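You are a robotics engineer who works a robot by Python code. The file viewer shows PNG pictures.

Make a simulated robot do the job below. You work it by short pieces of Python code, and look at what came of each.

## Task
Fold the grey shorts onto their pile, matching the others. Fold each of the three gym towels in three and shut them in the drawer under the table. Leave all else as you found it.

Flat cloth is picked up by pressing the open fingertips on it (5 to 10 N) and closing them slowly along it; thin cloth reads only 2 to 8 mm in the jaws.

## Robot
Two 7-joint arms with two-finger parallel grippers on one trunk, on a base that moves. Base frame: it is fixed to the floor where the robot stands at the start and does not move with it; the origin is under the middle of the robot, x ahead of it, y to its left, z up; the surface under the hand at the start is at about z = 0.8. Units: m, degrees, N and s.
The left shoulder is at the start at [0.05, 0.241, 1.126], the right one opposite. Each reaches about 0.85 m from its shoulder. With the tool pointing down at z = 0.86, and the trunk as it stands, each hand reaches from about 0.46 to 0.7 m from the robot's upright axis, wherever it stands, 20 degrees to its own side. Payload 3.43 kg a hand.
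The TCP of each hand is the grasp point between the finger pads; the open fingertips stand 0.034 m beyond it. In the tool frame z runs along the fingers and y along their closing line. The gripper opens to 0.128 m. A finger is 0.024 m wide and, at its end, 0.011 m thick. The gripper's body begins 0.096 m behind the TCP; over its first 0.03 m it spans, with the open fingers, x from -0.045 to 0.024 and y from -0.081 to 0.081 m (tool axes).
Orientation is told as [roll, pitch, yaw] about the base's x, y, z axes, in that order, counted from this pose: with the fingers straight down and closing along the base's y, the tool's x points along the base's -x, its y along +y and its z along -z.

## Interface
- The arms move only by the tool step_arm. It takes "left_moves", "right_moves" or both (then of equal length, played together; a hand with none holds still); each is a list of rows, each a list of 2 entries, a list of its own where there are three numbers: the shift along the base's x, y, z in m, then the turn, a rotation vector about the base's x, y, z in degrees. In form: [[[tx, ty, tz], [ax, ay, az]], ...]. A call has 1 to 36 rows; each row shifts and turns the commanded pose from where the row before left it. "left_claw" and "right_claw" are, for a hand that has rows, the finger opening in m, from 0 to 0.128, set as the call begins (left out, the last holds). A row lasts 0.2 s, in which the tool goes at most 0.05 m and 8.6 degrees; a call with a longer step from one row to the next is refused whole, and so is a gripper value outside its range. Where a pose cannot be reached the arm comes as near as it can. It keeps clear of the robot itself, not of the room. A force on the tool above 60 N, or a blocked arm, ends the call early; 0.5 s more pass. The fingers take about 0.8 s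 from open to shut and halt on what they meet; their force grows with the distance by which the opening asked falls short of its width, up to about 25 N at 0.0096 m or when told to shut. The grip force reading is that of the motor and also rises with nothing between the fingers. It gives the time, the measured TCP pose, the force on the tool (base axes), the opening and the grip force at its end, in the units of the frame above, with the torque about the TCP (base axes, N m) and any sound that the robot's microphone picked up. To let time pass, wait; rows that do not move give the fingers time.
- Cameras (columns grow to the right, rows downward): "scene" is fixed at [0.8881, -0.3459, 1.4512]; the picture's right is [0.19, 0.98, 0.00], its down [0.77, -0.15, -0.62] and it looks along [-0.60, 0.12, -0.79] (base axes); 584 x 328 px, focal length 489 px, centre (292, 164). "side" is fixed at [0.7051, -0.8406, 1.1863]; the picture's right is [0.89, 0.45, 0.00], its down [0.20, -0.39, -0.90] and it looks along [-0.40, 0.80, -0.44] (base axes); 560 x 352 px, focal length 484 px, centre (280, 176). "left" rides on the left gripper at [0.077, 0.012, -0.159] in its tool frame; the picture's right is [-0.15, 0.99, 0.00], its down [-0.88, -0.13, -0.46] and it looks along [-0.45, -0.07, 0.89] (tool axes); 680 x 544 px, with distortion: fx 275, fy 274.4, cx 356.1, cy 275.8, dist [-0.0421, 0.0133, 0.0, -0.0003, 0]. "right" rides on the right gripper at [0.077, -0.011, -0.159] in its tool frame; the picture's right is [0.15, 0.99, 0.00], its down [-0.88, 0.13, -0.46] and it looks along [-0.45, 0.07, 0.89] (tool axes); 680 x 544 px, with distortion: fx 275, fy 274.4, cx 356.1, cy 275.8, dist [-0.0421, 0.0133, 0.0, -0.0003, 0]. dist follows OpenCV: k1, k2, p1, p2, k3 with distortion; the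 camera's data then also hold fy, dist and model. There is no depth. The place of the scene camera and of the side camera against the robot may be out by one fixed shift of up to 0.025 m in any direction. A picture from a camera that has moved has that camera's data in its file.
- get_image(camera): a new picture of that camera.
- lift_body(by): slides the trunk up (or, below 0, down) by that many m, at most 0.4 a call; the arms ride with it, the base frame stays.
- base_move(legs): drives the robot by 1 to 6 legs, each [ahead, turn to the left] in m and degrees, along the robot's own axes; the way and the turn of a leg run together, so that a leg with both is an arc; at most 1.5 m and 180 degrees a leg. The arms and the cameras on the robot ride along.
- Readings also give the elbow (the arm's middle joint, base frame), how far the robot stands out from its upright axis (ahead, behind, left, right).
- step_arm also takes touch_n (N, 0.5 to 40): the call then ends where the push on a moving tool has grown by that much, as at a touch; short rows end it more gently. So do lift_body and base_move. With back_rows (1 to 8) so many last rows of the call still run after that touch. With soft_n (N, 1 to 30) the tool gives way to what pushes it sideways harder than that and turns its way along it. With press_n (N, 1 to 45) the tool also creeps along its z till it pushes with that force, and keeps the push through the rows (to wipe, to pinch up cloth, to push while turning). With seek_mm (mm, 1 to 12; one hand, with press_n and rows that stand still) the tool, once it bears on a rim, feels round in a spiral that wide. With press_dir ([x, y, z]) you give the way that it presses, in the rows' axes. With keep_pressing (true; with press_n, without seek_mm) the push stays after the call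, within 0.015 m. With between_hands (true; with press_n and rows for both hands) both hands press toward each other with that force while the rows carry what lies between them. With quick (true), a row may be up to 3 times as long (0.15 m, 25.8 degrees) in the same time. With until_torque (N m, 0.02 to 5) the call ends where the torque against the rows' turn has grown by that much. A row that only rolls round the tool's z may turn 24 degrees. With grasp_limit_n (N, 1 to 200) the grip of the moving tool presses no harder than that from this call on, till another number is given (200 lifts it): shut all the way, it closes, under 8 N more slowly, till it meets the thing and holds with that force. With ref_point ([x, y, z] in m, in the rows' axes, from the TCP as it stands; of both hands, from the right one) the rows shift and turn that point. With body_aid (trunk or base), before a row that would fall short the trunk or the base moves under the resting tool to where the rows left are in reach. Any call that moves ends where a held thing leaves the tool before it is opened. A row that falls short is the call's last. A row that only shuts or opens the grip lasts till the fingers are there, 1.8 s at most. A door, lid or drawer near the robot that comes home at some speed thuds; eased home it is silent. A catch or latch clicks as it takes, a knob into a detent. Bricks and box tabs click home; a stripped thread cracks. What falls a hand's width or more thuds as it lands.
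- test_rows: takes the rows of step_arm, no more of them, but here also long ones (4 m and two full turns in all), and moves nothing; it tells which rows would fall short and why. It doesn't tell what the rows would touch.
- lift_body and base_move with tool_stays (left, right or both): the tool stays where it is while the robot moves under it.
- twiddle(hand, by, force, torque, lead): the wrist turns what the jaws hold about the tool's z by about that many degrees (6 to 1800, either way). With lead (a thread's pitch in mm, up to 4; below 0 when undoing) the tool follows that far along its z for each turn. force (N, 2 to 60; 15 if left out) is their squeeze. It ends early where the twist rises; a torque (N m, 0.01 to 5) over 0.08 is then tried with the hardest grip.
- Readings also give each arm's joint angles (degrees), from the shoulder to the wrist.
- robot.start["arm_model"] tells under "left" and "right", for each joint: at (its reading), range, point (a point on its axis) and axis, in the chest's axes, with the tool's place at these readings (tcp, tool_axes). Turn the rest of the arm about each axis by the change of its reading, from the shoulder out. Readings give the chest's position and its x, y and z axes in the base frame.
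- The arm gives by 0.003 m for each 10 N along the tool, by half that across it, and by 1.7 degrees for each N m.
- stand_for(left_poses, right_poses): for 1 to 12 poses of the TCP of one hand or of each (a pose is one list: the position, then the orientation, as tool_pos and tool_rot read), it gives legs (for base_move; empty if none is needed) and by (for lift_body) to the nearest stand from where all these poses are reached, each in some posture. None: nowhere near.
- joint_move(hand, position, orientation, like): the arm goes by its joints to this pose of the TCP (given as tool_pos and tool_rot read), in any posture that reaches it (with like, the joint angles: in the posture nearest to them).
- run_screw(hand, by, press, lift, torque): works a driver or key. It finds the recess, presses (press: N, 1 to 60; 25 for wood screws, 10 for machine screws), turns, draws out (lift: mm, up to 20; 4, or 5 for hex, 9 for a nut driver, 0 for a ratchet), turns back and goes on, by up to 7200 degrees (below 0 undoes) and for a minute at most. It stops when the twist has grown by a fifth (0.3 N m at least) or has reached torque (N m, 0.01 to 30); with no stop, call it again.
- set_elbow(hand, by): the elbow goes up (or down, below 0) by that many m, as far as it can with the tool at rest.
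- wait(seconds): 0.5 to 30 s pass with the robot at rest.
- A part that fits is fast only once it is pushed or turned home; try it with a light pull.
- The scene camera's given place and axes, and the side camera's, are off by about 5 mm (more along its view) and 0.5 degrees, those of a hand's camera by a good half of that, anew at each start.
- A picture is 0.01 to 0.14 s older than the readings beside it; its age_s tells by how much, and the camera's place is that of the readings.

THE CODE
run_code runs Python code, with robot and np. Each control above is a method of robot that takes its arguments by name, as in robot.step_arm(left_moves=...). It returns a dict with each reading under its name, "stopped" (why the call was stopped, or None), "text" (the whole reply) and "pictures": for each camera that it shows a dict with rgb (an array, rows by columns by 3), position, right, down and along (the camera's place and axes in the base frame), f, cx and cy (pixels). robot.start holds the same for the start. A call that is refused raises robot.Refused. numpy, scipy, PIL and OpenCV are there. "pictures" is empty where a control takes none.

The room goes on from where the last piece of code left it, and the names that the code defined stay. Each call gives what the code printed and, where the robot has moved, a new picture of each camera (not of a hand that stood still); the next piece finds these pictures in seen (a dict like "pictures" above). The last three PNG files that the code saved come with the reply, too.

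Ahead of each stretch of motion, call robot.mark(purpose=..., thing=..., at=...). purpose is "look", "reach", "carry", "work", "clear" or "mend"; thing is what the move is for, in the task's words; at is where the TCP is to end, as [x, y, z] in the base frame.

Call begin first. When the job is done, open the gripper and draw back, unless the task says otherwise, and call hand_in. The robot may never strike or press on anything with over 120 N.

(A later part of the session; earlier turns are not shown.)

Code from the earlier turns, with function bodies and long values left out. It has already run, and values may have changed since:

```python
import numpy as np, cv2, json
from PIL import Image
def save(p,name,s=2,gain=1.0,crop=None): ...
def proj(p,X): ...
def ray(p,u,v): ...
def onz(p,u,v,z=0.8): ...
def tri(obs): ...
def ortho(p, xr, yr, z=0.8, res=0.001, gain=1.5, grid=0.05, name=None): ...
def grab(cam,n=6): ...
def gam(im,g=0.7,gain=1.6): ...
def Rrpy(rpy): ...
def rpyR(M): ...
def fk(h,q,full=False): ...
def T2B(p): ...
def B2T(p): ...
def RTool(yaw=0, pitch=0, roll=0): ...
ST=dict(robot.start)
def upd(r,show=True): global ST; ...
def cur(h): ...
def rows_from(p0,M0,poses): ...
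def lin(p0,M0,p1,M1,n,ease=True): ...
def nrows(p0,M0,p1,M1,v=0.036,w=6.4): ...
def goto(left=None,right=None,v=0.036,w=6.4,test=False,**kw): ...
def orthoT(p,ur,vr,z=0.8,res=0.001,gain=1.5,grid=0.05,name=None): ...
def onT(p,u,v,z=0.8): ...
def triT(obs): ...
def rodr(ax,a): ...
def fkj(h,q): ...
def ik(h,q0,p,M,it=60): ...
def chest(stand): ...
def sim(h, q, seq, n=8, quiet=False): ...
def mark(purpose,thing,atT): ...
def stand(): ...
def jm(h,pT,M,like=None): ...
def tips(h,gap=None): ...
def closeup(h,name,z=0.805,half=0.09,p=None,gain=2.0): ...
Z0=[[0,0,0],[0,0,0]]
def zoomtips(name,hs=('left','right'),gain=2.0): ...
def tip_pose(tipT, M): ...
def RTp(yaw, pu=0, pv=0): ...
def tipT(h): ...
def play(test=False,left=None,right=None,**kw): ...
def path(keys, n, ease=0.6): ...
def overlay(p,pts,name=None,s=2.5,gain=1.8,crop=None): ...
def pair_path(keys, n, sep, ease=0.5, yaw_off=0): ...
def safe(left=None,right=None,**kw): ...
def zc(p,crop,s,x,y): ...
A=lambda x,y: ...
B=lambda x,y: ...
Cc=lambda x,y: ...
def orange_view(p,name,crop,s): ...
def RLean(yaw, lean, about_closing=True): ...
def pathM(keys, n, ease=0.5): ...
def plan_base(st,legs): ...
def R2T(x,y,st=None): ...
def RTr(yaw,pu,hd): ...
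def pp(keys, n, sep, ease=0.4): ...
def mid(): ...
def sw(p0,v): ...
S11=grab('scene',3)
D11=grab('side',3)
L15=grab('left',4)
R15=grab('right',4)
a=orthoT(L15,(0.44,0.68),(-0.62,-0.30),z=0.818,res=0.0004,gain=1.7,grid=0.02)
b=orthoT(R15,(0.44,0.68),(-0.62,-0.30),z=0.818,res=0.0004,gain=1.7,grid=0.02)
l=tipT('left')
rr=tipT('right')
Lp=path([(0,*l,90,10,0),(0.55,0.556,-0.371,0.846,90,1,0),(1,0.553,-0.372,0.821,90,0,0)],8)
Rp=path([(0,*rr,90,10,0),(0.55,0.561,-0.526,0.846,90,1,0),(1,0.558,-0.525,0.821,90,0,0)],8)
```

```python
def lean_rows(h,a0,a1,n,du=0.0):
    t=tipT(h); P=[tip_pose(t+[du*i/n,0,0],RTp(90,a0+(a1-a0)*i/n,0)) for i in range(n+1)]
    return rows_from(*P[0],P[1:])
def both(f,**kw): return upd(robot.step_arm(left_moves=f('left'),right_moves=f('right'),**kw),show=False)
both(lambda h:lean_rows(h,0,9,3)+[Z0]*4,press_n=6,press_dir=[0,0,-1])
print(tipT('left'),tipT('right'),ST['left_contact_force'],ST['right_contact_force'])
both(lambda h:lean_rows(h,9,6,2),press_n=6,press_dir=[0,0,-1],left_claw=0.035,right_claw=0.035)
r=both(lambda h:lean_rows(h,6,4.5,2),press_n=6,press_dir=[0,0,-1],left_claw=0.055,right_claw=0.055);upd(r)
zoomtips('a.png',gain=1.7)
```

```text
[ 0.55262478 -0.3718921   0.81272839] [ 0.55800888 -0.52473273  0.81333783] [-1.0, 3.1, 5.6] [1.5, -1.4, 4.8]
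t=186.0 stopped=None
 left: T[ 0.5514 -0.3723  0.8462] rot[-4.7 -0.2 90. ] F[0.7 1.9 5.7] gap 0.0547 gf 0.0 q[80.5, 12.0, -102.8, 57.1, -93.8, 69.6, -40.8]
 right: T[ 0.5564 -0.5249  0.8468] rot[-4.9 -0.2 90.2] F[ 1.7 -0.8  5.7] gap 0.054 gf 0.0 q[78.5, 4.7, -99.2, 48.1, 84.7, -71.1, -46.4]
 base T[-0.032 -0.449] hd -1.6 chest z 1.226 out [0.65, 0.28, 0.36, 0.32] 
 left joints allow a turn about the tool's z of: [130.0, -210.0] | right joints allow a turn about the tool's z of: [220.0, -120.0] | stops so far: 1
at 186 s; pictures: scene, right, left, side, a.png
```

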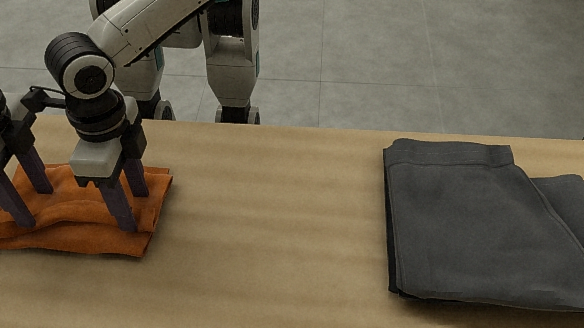

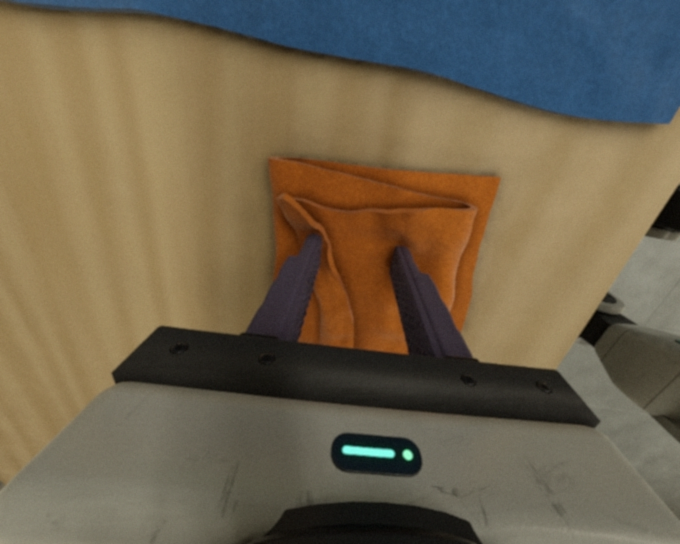

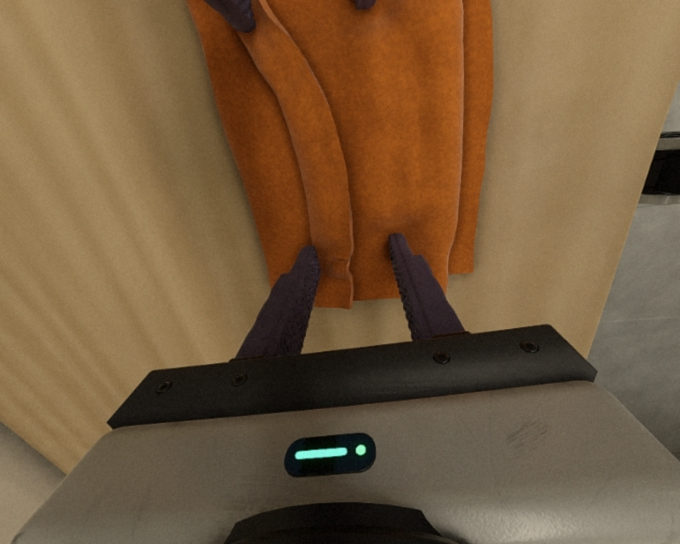

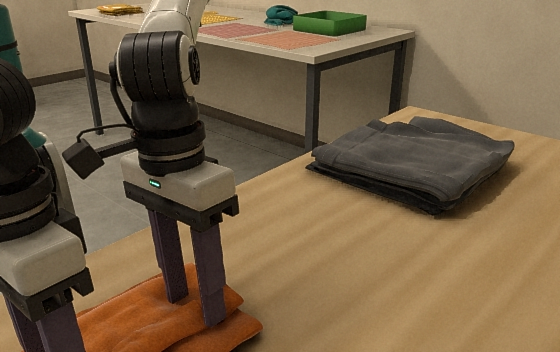

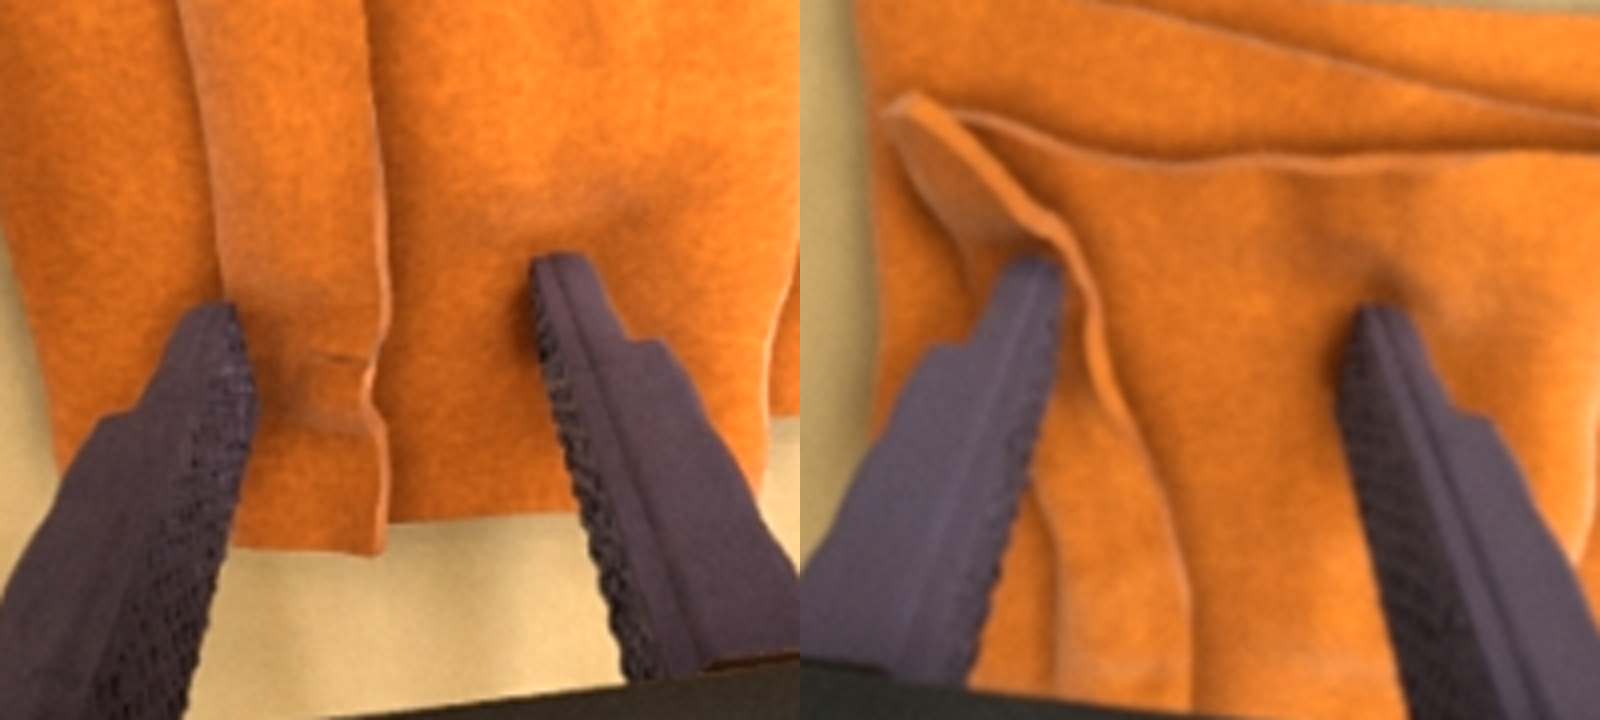

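```python
r=upd(robot.step_arm(right_moves=lean_rows('right',4.8,2.5,2,du=0.006),press_n=6,press_dir=[0,0,-1],right_claw=0.068),show=False)
r=upd(robot.step_arm(right_moves=lean_rows('right',2.5,1.0,2,du=0.007),press_n=6,press_dir=[0,0,-1],right_claw=0.082))
zoomtips('a.png',gain=1.7)
D11=grab('side',4);save(D11,'b.png',5,1.8,crop=(40,220,300,352))
```

```text
t=187.9 stopped=None
 left: T[ 0.5509 -0.3722  0.8463] rot[-4.6 -0.2 90. ] F[1.1 1.  5.4] gap 0.0547 gf 0.0 q[80.5, 12.1, -102.8, 57.1, -93.7, 69.7, -40.9]
 right: T[ 0.5703 -0.5246  0.8456] rot[-0.9  0.1 90.1] F[-2.1 -0.2  4.5] gap 0.0813 gf 0.0 q[77.0, -4.7, -96.7, 27.1, 88.4, -75.2, -59.1]
 base T[-0.032 -0.449] hd -1.6 chest z 1.226 out [0.67, 0.28, 0.36, 0.3] 
 right joints allow a turn about the tool's z of: [230.0, -110.0] | stops so far: 1
at 188 s; pictures: scene, right, side, a.png, b.png
```

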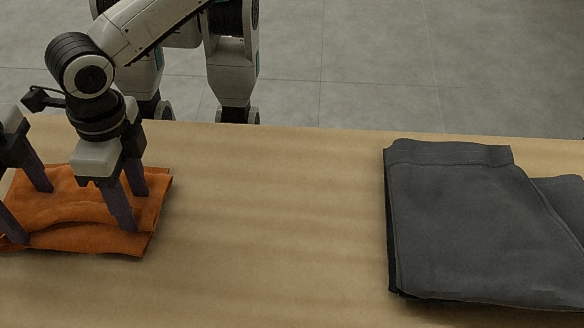

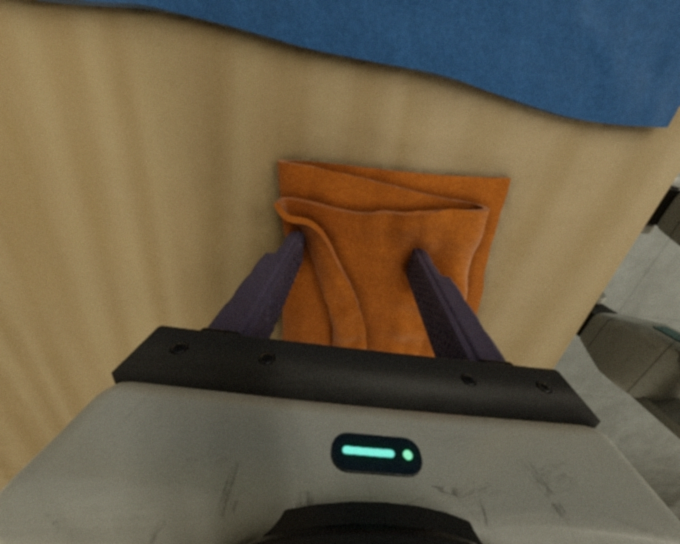

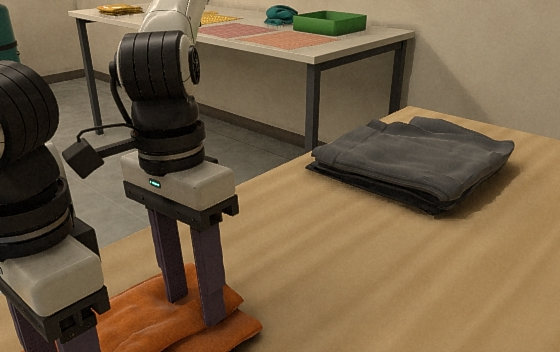

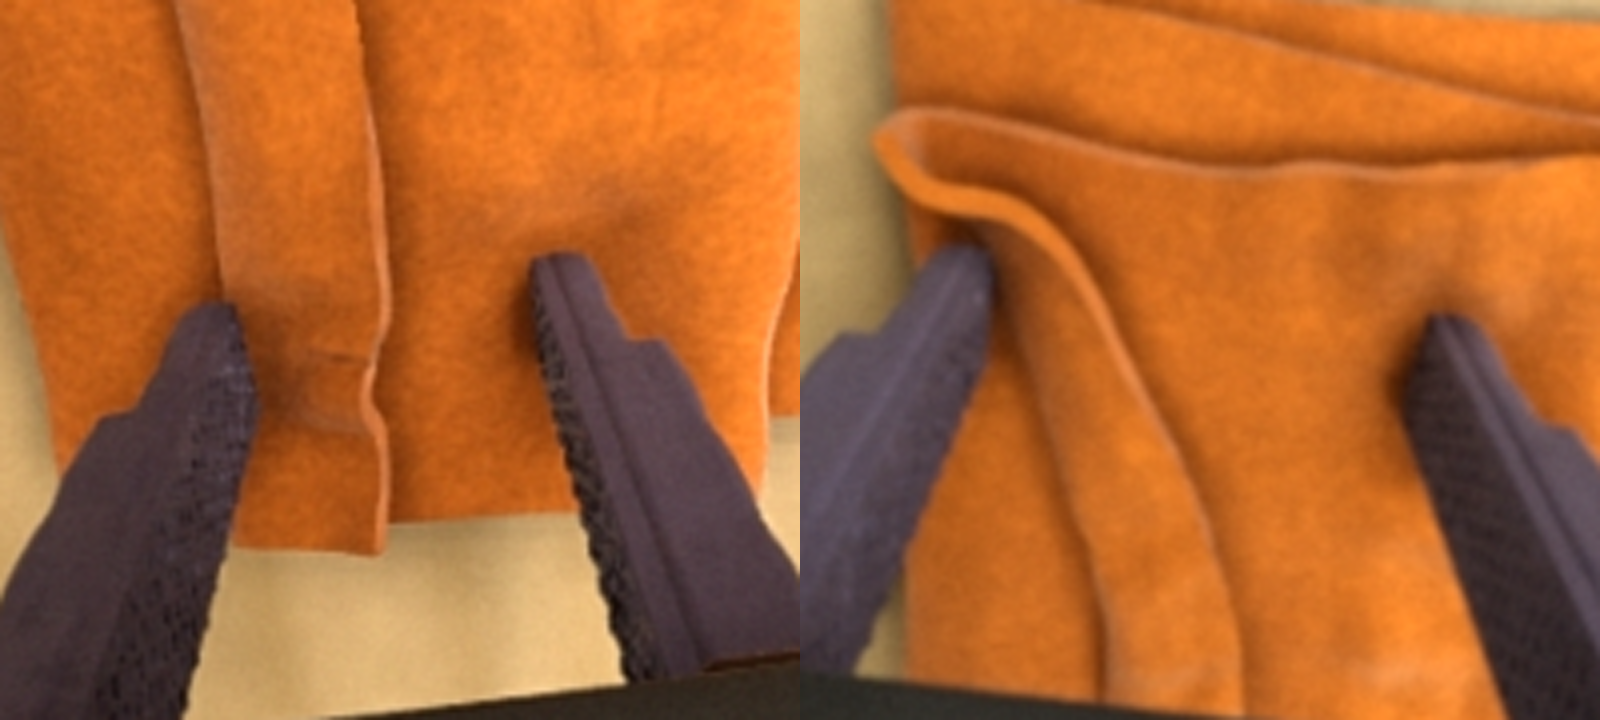

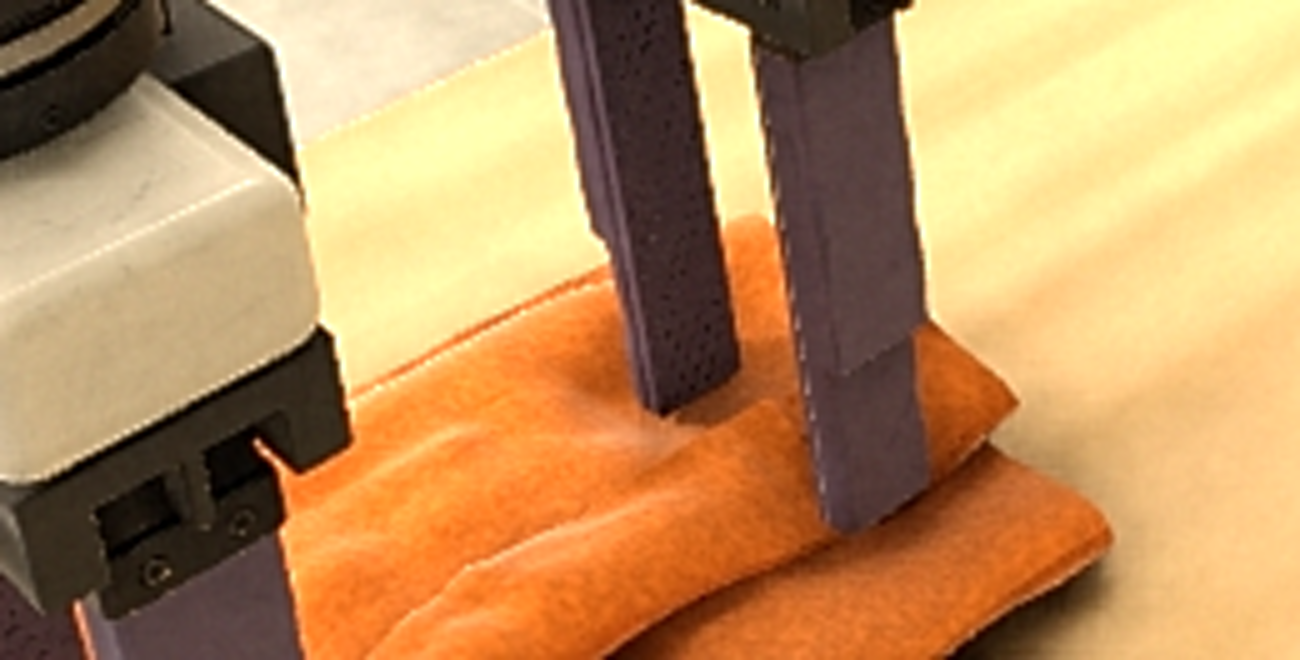

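```python
l=tipT('left');rr=tipT('right')
Lp=path([(0,*l,90,4.6,0),(0.35,l[0],l[1],0.842,90,2,0),(0.7,0.531,-0.36,0.84,90,0,0),(1,0.529,-0.358,0.818,90,0,0)],10,0.2)
Rp=path([(0,*rr,90,1,0),(0.35,rr[0],rr[1],0.848,90,1,0),(0.7,0.553,-0.513,0.846,90,0,0),(1,0.551,-0.512,0.818,90,0,0)],10,0.2)
r=safe(Lp[:4],Rp[:4])
r=safe(Lp[4:],Rp[4:],left_claw=0.004,right_claw=0.004)
r=upd(robot.step_arm(left_moves=[Z0]*8,right_moves=[Z0]*8,press_n=5))
zoomtips('a.png',gain=1.7)
```

```text
t=189.0 stopped=None
 left: T[ 0.5511 -0.3717  0.8725] rot[-1.7 -0.1 90. ] F[-0.8  1.4 -1.4] gap 0.0555 gf 0.0 q[82.6, 11.7, -101.0, 55.5, -90.3, 74.5, -43.5]
 right: T[ 0.5701 -0.525   0.8792] rot[-0.9 -0.3 90.1] F[ 1.6  0.  -0.3] gap 0.0815 gf 0.1 q[80.3, -0.7, -95.2, 35.2, 88.2, -78.2, -55.3]
 base T[-0.032 -0.449] hd -1.6 chest z 1.226 out [0.67, 0.28, 0.35, 0.29] 
 left joints allow a turn about the tool's z of: [120.0, -210.0] | right joints allow a turn about the tool's z of: [220.0, -110.0] | stops so far: 1
t=190.9 stopped=None
 left: T[ 0.5286 -0.3577  0.8519] rot[ 0.   0.  89.9] F[0.1 0.8 1.1] gap 0.0 gf 11.7 q[80.9, 15.5, -101.8, 61.3, -90.9, 73.4, -41.5]
 right: T[ 0.551  -0.5114  0.852 ] rot[-0.1  0.1 90.1] F[ 0.4 -0.7  1. ] gap 0.0047 gf 0.0 q[77.5, -0.8, -95.6, 38.5, 86.1, -76.9, -51.5]
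 base T[-0.032 -0.449] hd -1.6 chest z 1.226 out [0.65, 0.28, 0.38, 0.29] 
 left joints allow a turn about the tool's z of: [130.0, -210.0] | right joints allow a turn about the tool's z of: [220.0, -120.0] | stops so far: 1
t=193.0 stopped=None
 left: T[ 0.529  -0.3575  0.8455] rot[-0.1  0.  89.9] F[-1.1  1.   3.3] gap 0.0036 gf 0.1 q[80.2, 15.1, -102.0, 60.4, -91.2, 72.7, -41.9]
 right: T[ 0.5507 -0.5116  0.845 ] rot[-0.1  0.1 90. ] F[ 1.4 -0.7  4.1] gap 0.0036 gf 0.0 q[76.7, -1.3, -95.6, 37.3, 85.8, -76.3, -52.0]
 base T[-0.032 -0.449] hd -1.6 chest z 1.2261 out [0.65, 0.28, 0.37, 0.29] 
 left joints allow a turn about the tool's z of: [130.0, -210.0] | right joints allow a turn about the tool's z of: [220.0, -120.0] | stops so far: 1
at 193 s; pictures: scene, right, left, side, a.png
```

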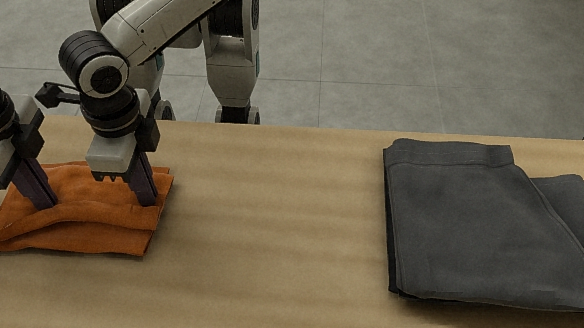

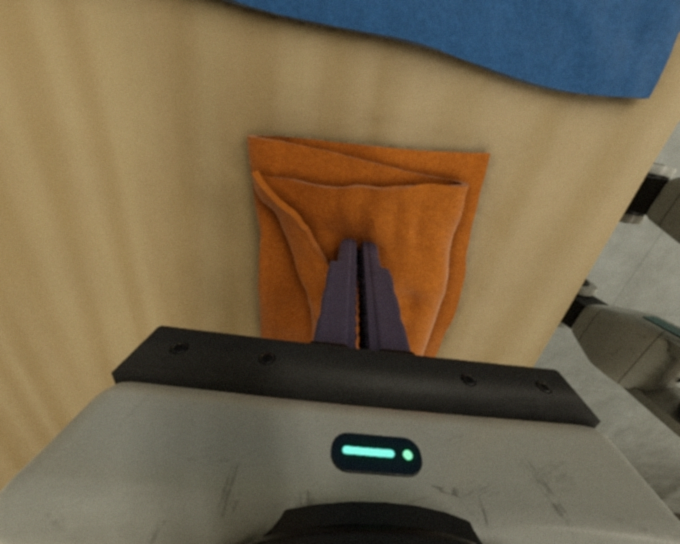

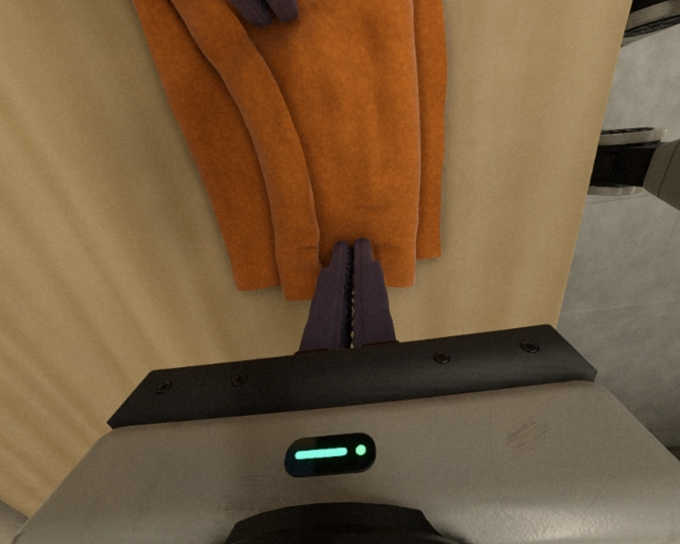

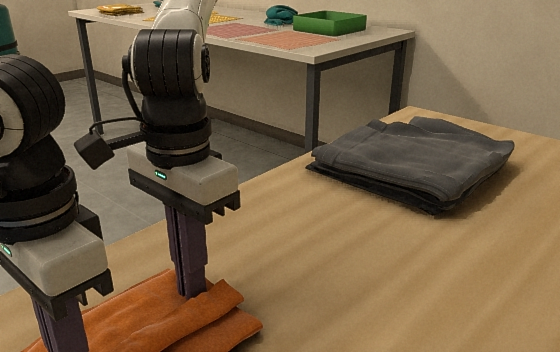

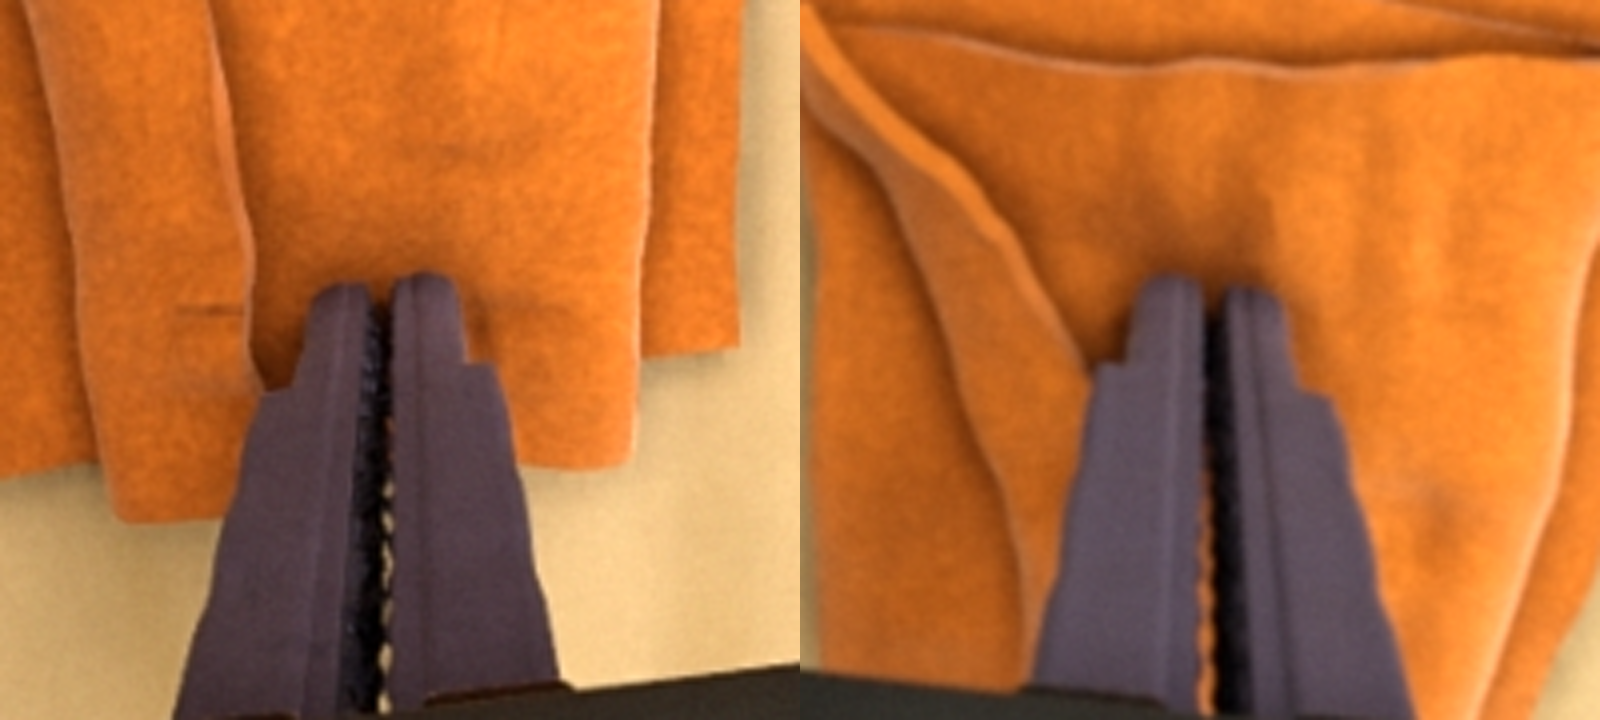

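```python
both(lambda h:lean_rows(h,0,2,2),press_n=6,press_dir=[0,0,-1],left_claw=0.02,right_claw=0.02)
for g in (0.04,0.06,0.08):
    r=both(lambda h:lean_rows(h,2,1.8,1,du=0.002),press_n=6,press_dir=[0,0,-1],left_claw=g,right_claw=g)
upd(r);zoomtips('a.png',gain=1.7)
```

```text
t=196.3 stopped=None
 left: T[ 0.5349 -0.3574  0.8449] rot[-1.4  0.2 90.1] F[-0.3  1.6  6. ] gap 0.079 gf 0.1 q[80.2, 15.1, -102.0, 60.1, -92.0, 71.6, -41.7]
 right: T[ 0.5559 -0.5117  0.8451] rot[-1.6  0.1 90.1] F[ 0.1 -0.5  5.6] gap 0.0783 gf 0.1 q[76.7, -1.2, -95.5, 37.5, 84.8, -75.2, -51.8]
 base T[-0.032 -0.449] hd -1.6 chest z 1.226 out [0.66, 0.28, 0.37, 0.29] 
 left joints allow a turn about the tool's z of: [130.0, -210.0] | right joints allow a turn about the tool's z of: [220.0, -120.0] | stops so far: 1
at 196 s; pictures: scene, right, left, side, a.png
```

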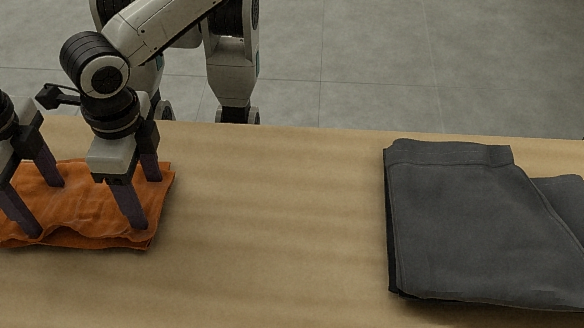

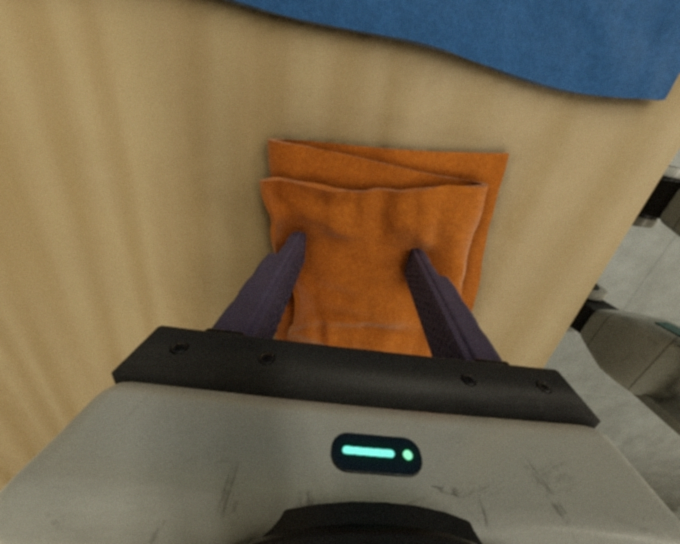

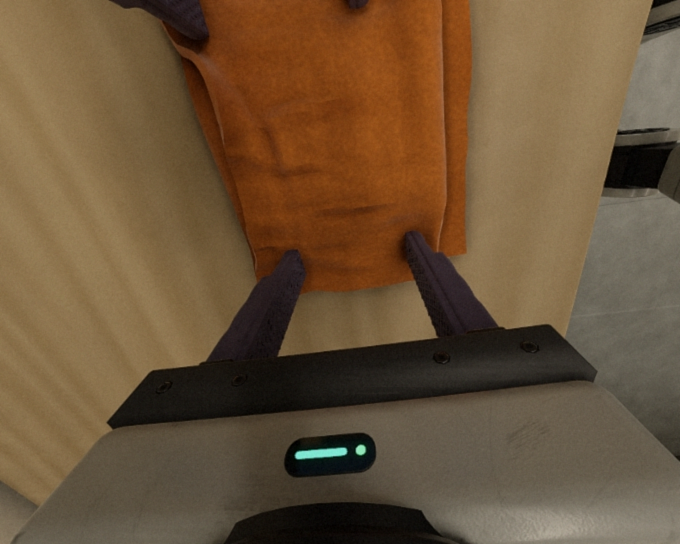

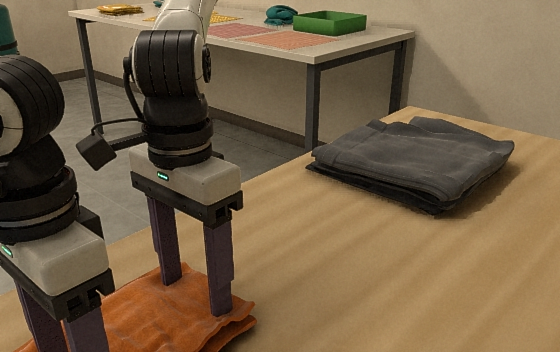

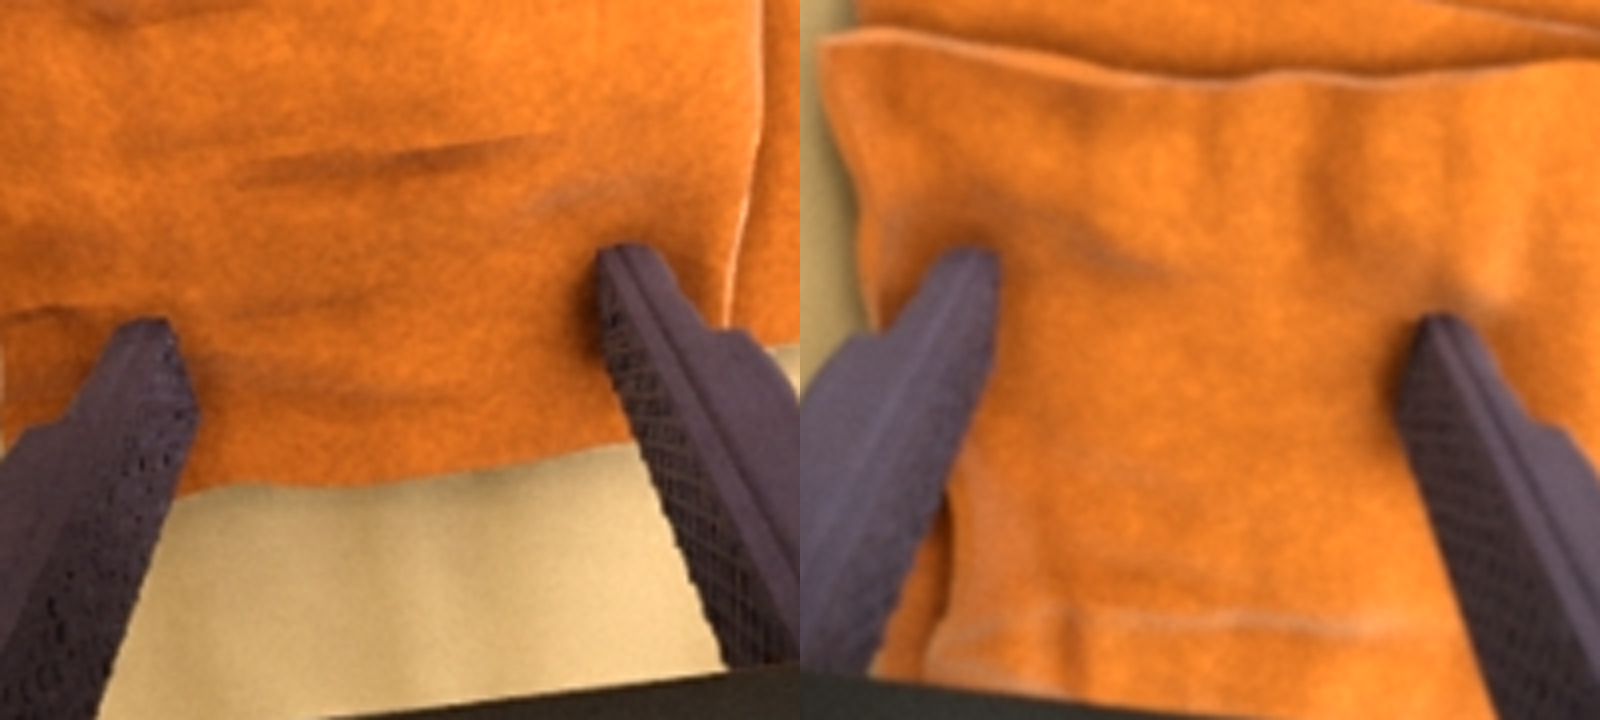

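```python
mark('clear','orange gym towel',[0.49,-0.58,1.02])
l=tipT('left');rr=tipT('right')
Lp=path([(0,*l,90,1.5,0),(0.3,l[0],l[1],0.855,90,1,0),(1,0.49,-0.345,0.99,90,0,0)],9)
Rp=path([(0,*rr,90,1.5,0),(0.3,rr[0],rr[1],0.855,90,1,0),(1,0.49,-0.58,0.99,90,0,0)],9)
r=safe(Lp,Rp)
L16=grab('left',3);R16=grab('right',3);S12=grab('scene',4);D12=grab('side',4)
a=orthoT(R16,(0.42,0.68),(-0.62,-0.30),z=0.814,res=0.0004,gain=1.7,grid=0.02)
b=orthoT(S12,(0.42,0.68),(-0.62,-0.30),z=0.814,res=0.0004,gain=1.7,grid=0.02)
Image.fromarray(np.hstack([a,b])).save('a.png');save(D12,'b.png',5,1.8,crop=(20,220,280,352))
```

```text
t=198.6 stopped=None
 left: T[ 0.4889 -0.3448  1.0215] rot[-0.1 -0.1 90.2] F[-1.2  0.8  0.8] gap 0.08 gf 0.0 q[97.3, 25.7, -95.0, 82.0, -83.3, 89.3, -32.1]
 right: T[ 0.4894 -0.5804  1.0215] rot[ 0.2 -0.1 90.2] F[ 1.1 -0.2 -0.1] gap 0.0796 gf 0.1 q[93.2, 23.9, -88.8, 78.7, 92.6, -93.1, -37.0]
 base T[-0.032 -0.449] hd -1.6 chest z 1.2244 out [0.6, 0.28, 0.42, 0.41] 
 left joints allow a turn about the tool's z of: [140.0, -220.0] | right joints allow a turn about the tool's z of: [210.0, -130.0] | stops so far: 1
at 199 s; pictures: scene, right, left, side, a.png, b.png
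```

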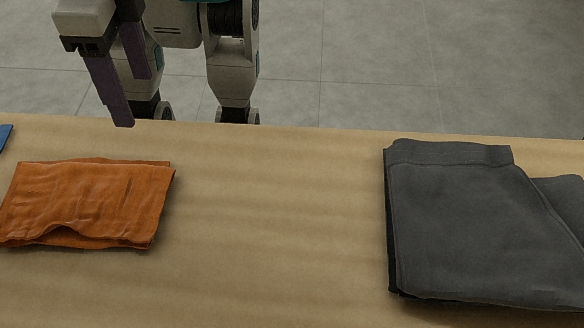

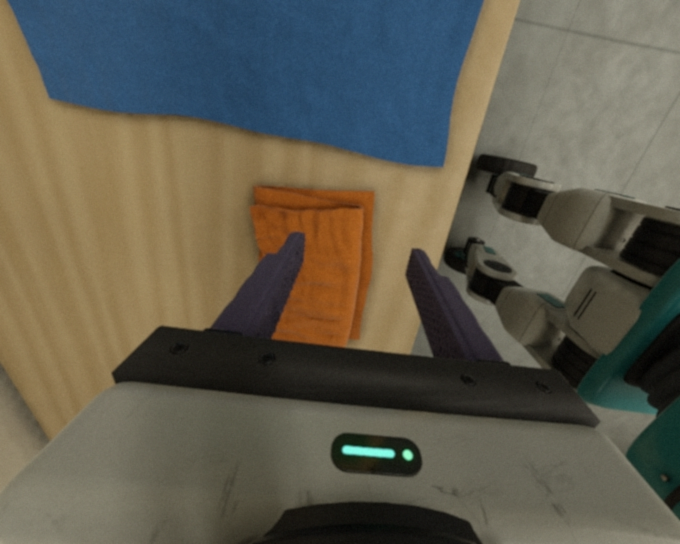

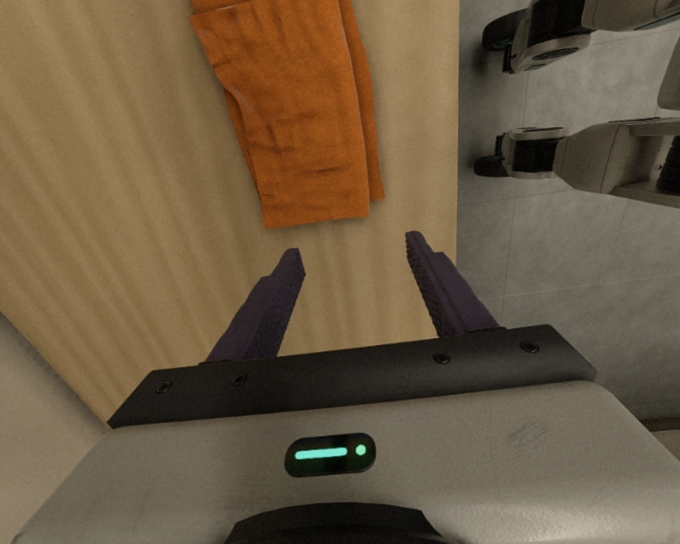

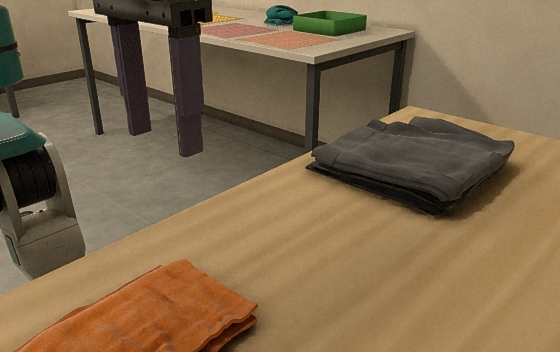

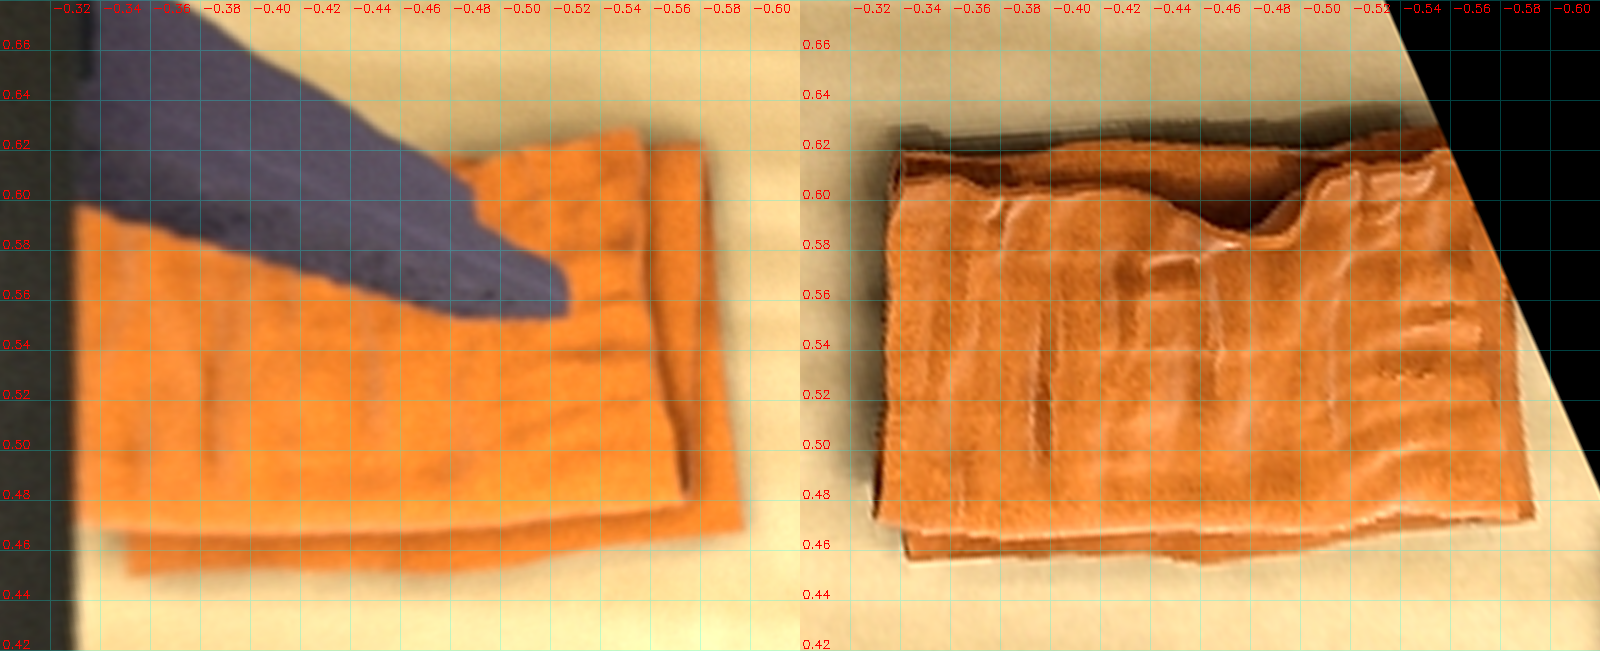

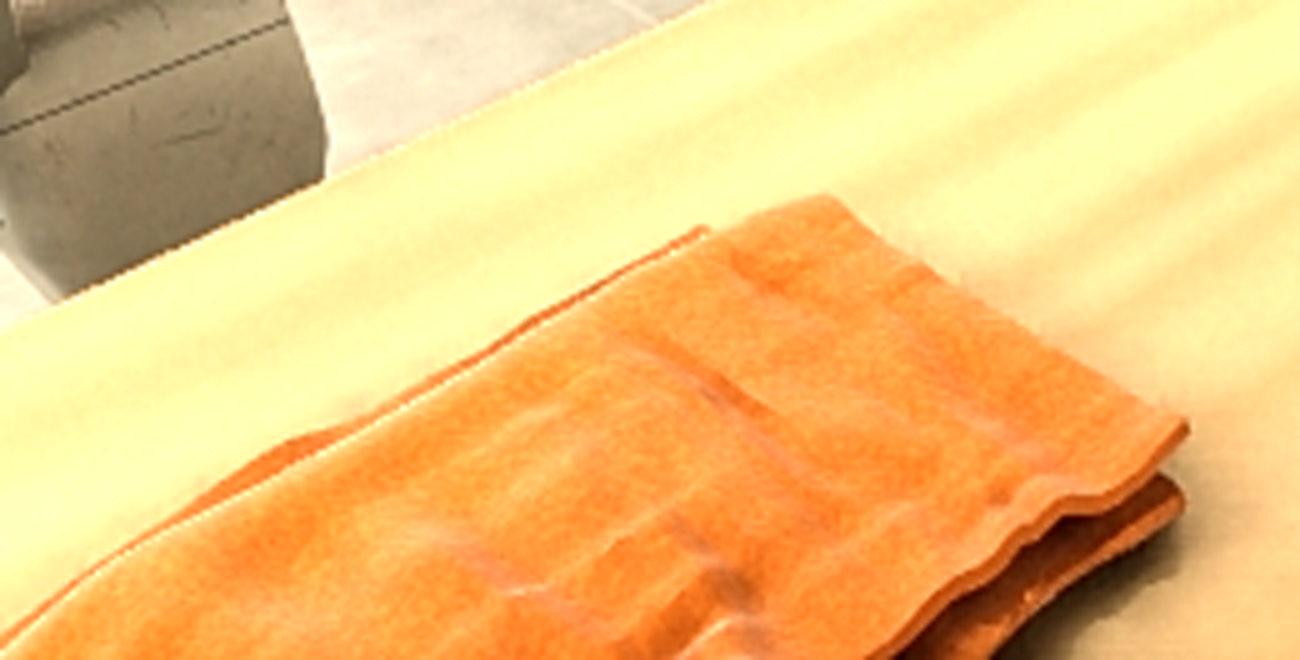

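```python
st=stand()
legs=[[0,-88.4],[0.345,0],[0.27,98]]
print(plan_base(st,legs))
mark('reach','blue gym towel',[0.705,-0.895,0.87])
r=upd(robot.base_move(legs=legs))
```

```text
[ 0.148 -0.951  7.96 ]
t=208.7 stopped=None
 left: T[ 0.6413 -0.7606  1.021 ] rot[-0.  -0.1 99.5] F[-1.7  0.8 -1. ] gap 0.08 gf 0.1 q[97.2, 25.7, -94.9, 81.8, -83.3, 89.3, -32.3]
 right: T[ 0.6802 -0.9921  1.021 ] rot[ 0.4  0.  99.5] F[ 0.8  0.3 -0.7] gap 0.0796 gf 0.3 q[93.1, 23.6, -88.7, 78.3, 92.5, -93.3, -37.1]
 base T[ 0.142 -0.944] hd 7.7 chest z 1.2244 out [0.6, 0.28, 0.42, 0.41] 
 stops so far: 1 | cut short: leg 3
at 209 s; pictures: scene, right, left, side
```

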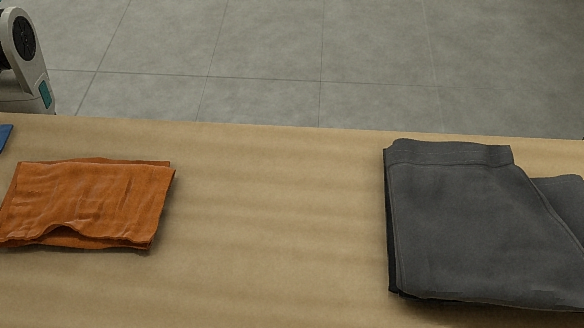

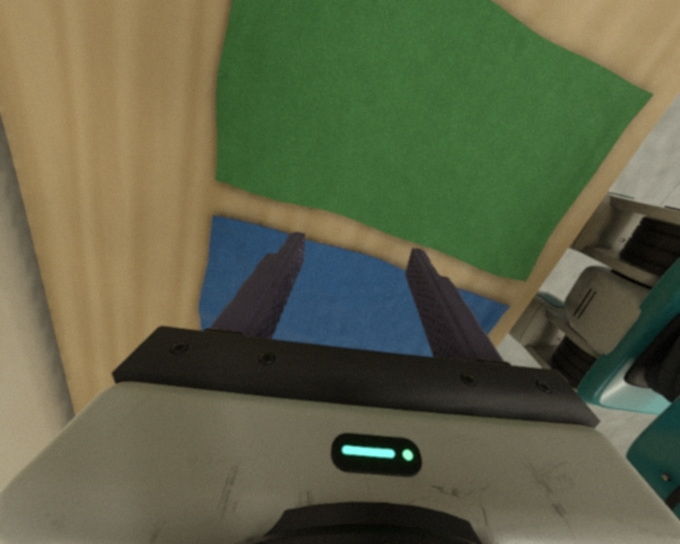

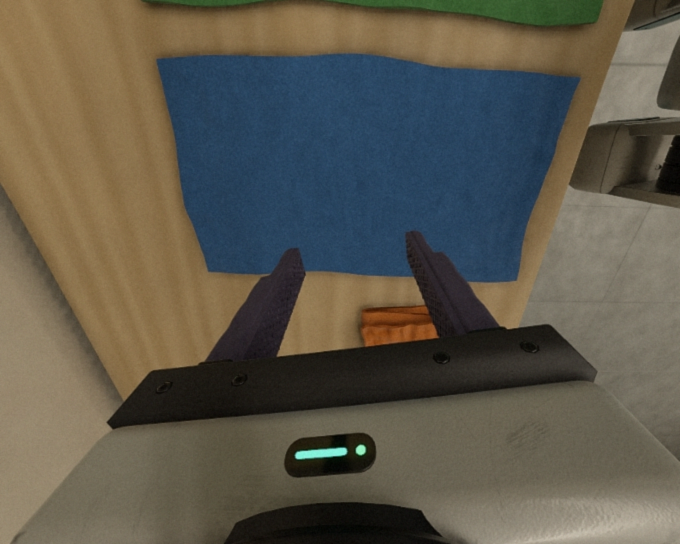

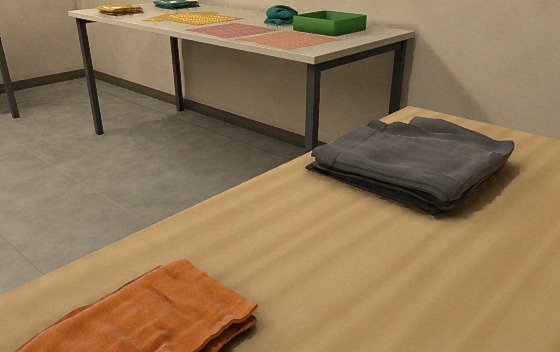

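```python
L17=grab('left',4);R17=grab('right',4)
a=orthoT(L17,(0.32,0.92),(-1.0,-0.55),z=0.804,res=0.0006,gain=1.8,grid=0.05)
b=orthoT(R17,(0.32,0.92),(-1.3,-0.85),z=0.804,res=0.0006,gain=1.8,grid=0.05)
Image.fromarray(np.hstack([a,b])).save('a.png')
print('blue',[onT(L17,*q,0.804) for q in [(517,281),(579,77),(158,59),(208,271)]])
print('blue by right',[onT(R17,*q,0.804) for q in [(507,305),(214,215)]])
print('green',[onT(R17,*q,0.804) for q in [(526,281),(652,94),(216,180)]])
```

```text
blue [array([ 0.387 , -0.6411,  0.804 ]), array([ 0.3895, -0.9069,  0.804 ]), array([ 0.8658, -0.914 ,  0.804 ]), array([ 0.8677, -0.6498,  0.804 ])]
blue by right [array([ 0.3891, -0.9076,  0.804 ]), array([ 0.861 , -0.9136,  0.804 ])]
green [array([ 0.3846, -0.9565,  0.804 ]), array([ 0.3844, -1.2208,  0.804 ]), array([ 0.8628, -0.9621,  0.804 ])]
at 209 s; pictures: a.png
```

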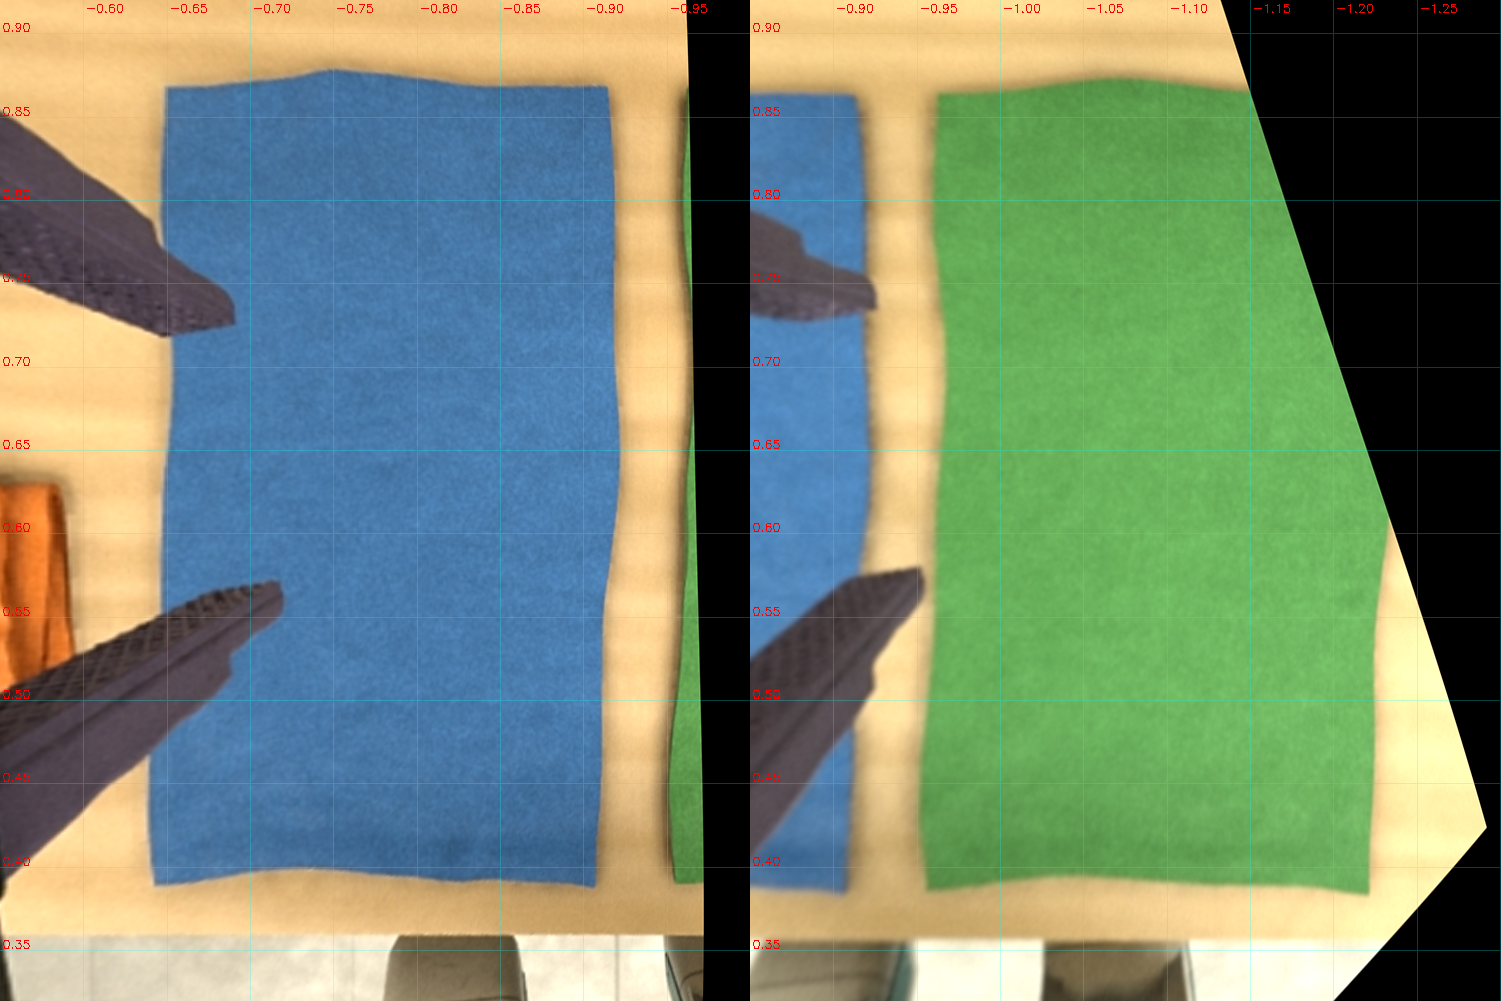

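```python
mark('reach','blue gym towel',[0.71,-0.895,0.838])
l=tipT('left');rr=tipT('right')
Lp=path([(0,*l,99.5,0,0),(0.7,0.708,-0.681,0.85,90,0,0),(1,0.71,-0.68,0.811,90,0,0)],10)
Rp=path([(0,*rr,99.5,0,0),(0.7,0.708,-0.897,0.85,90,0,0),(1,0.71,-0.895,0.811,90,0,0)],10)
r=safe(Lp,Rp,left_claw=0.044,right_claw=0.044)
if r:
    Image.fromarray(np.hstack([closeup('left',None,z=0.804)[:800,:800],closeup('right',None,z=0.804)[:800,:800]])).save('a.png')
```

```text
t=211.2 stopped=None
 left: T[ 0.7104 -0.6798  0.8446] rot[ 0.3  0.2 90.1] F[-0.7  0.6  0.7] gap 0.0439 gf 0.1 q[78.9, 19.0, -98.6, 49.2, -89.8, 74.1, -66.6]
 right: T[ 0.7104 -0.8949  0.8445] rot[-0.1 -0.1 90.2] F[-0.3  0.5  1.2] gap 0.0435 gf 0.1 q[76.4, -1.4, -94.8, 42.3, 83.9, -76.9, -37.6]
 base T[ 0.142 -0.943] hd 7.7 chest z 1.2241 out [0.67, 0.28, 0.39, 0.29] 
 left joints allow a turn about the tool's z of: [100.0, -240.0] | right joints allow a turn about the tool's z of: [210.0, -130.0] | stops so far: 1
at 211 s; pictures: scene, right, left, side, a.png
```

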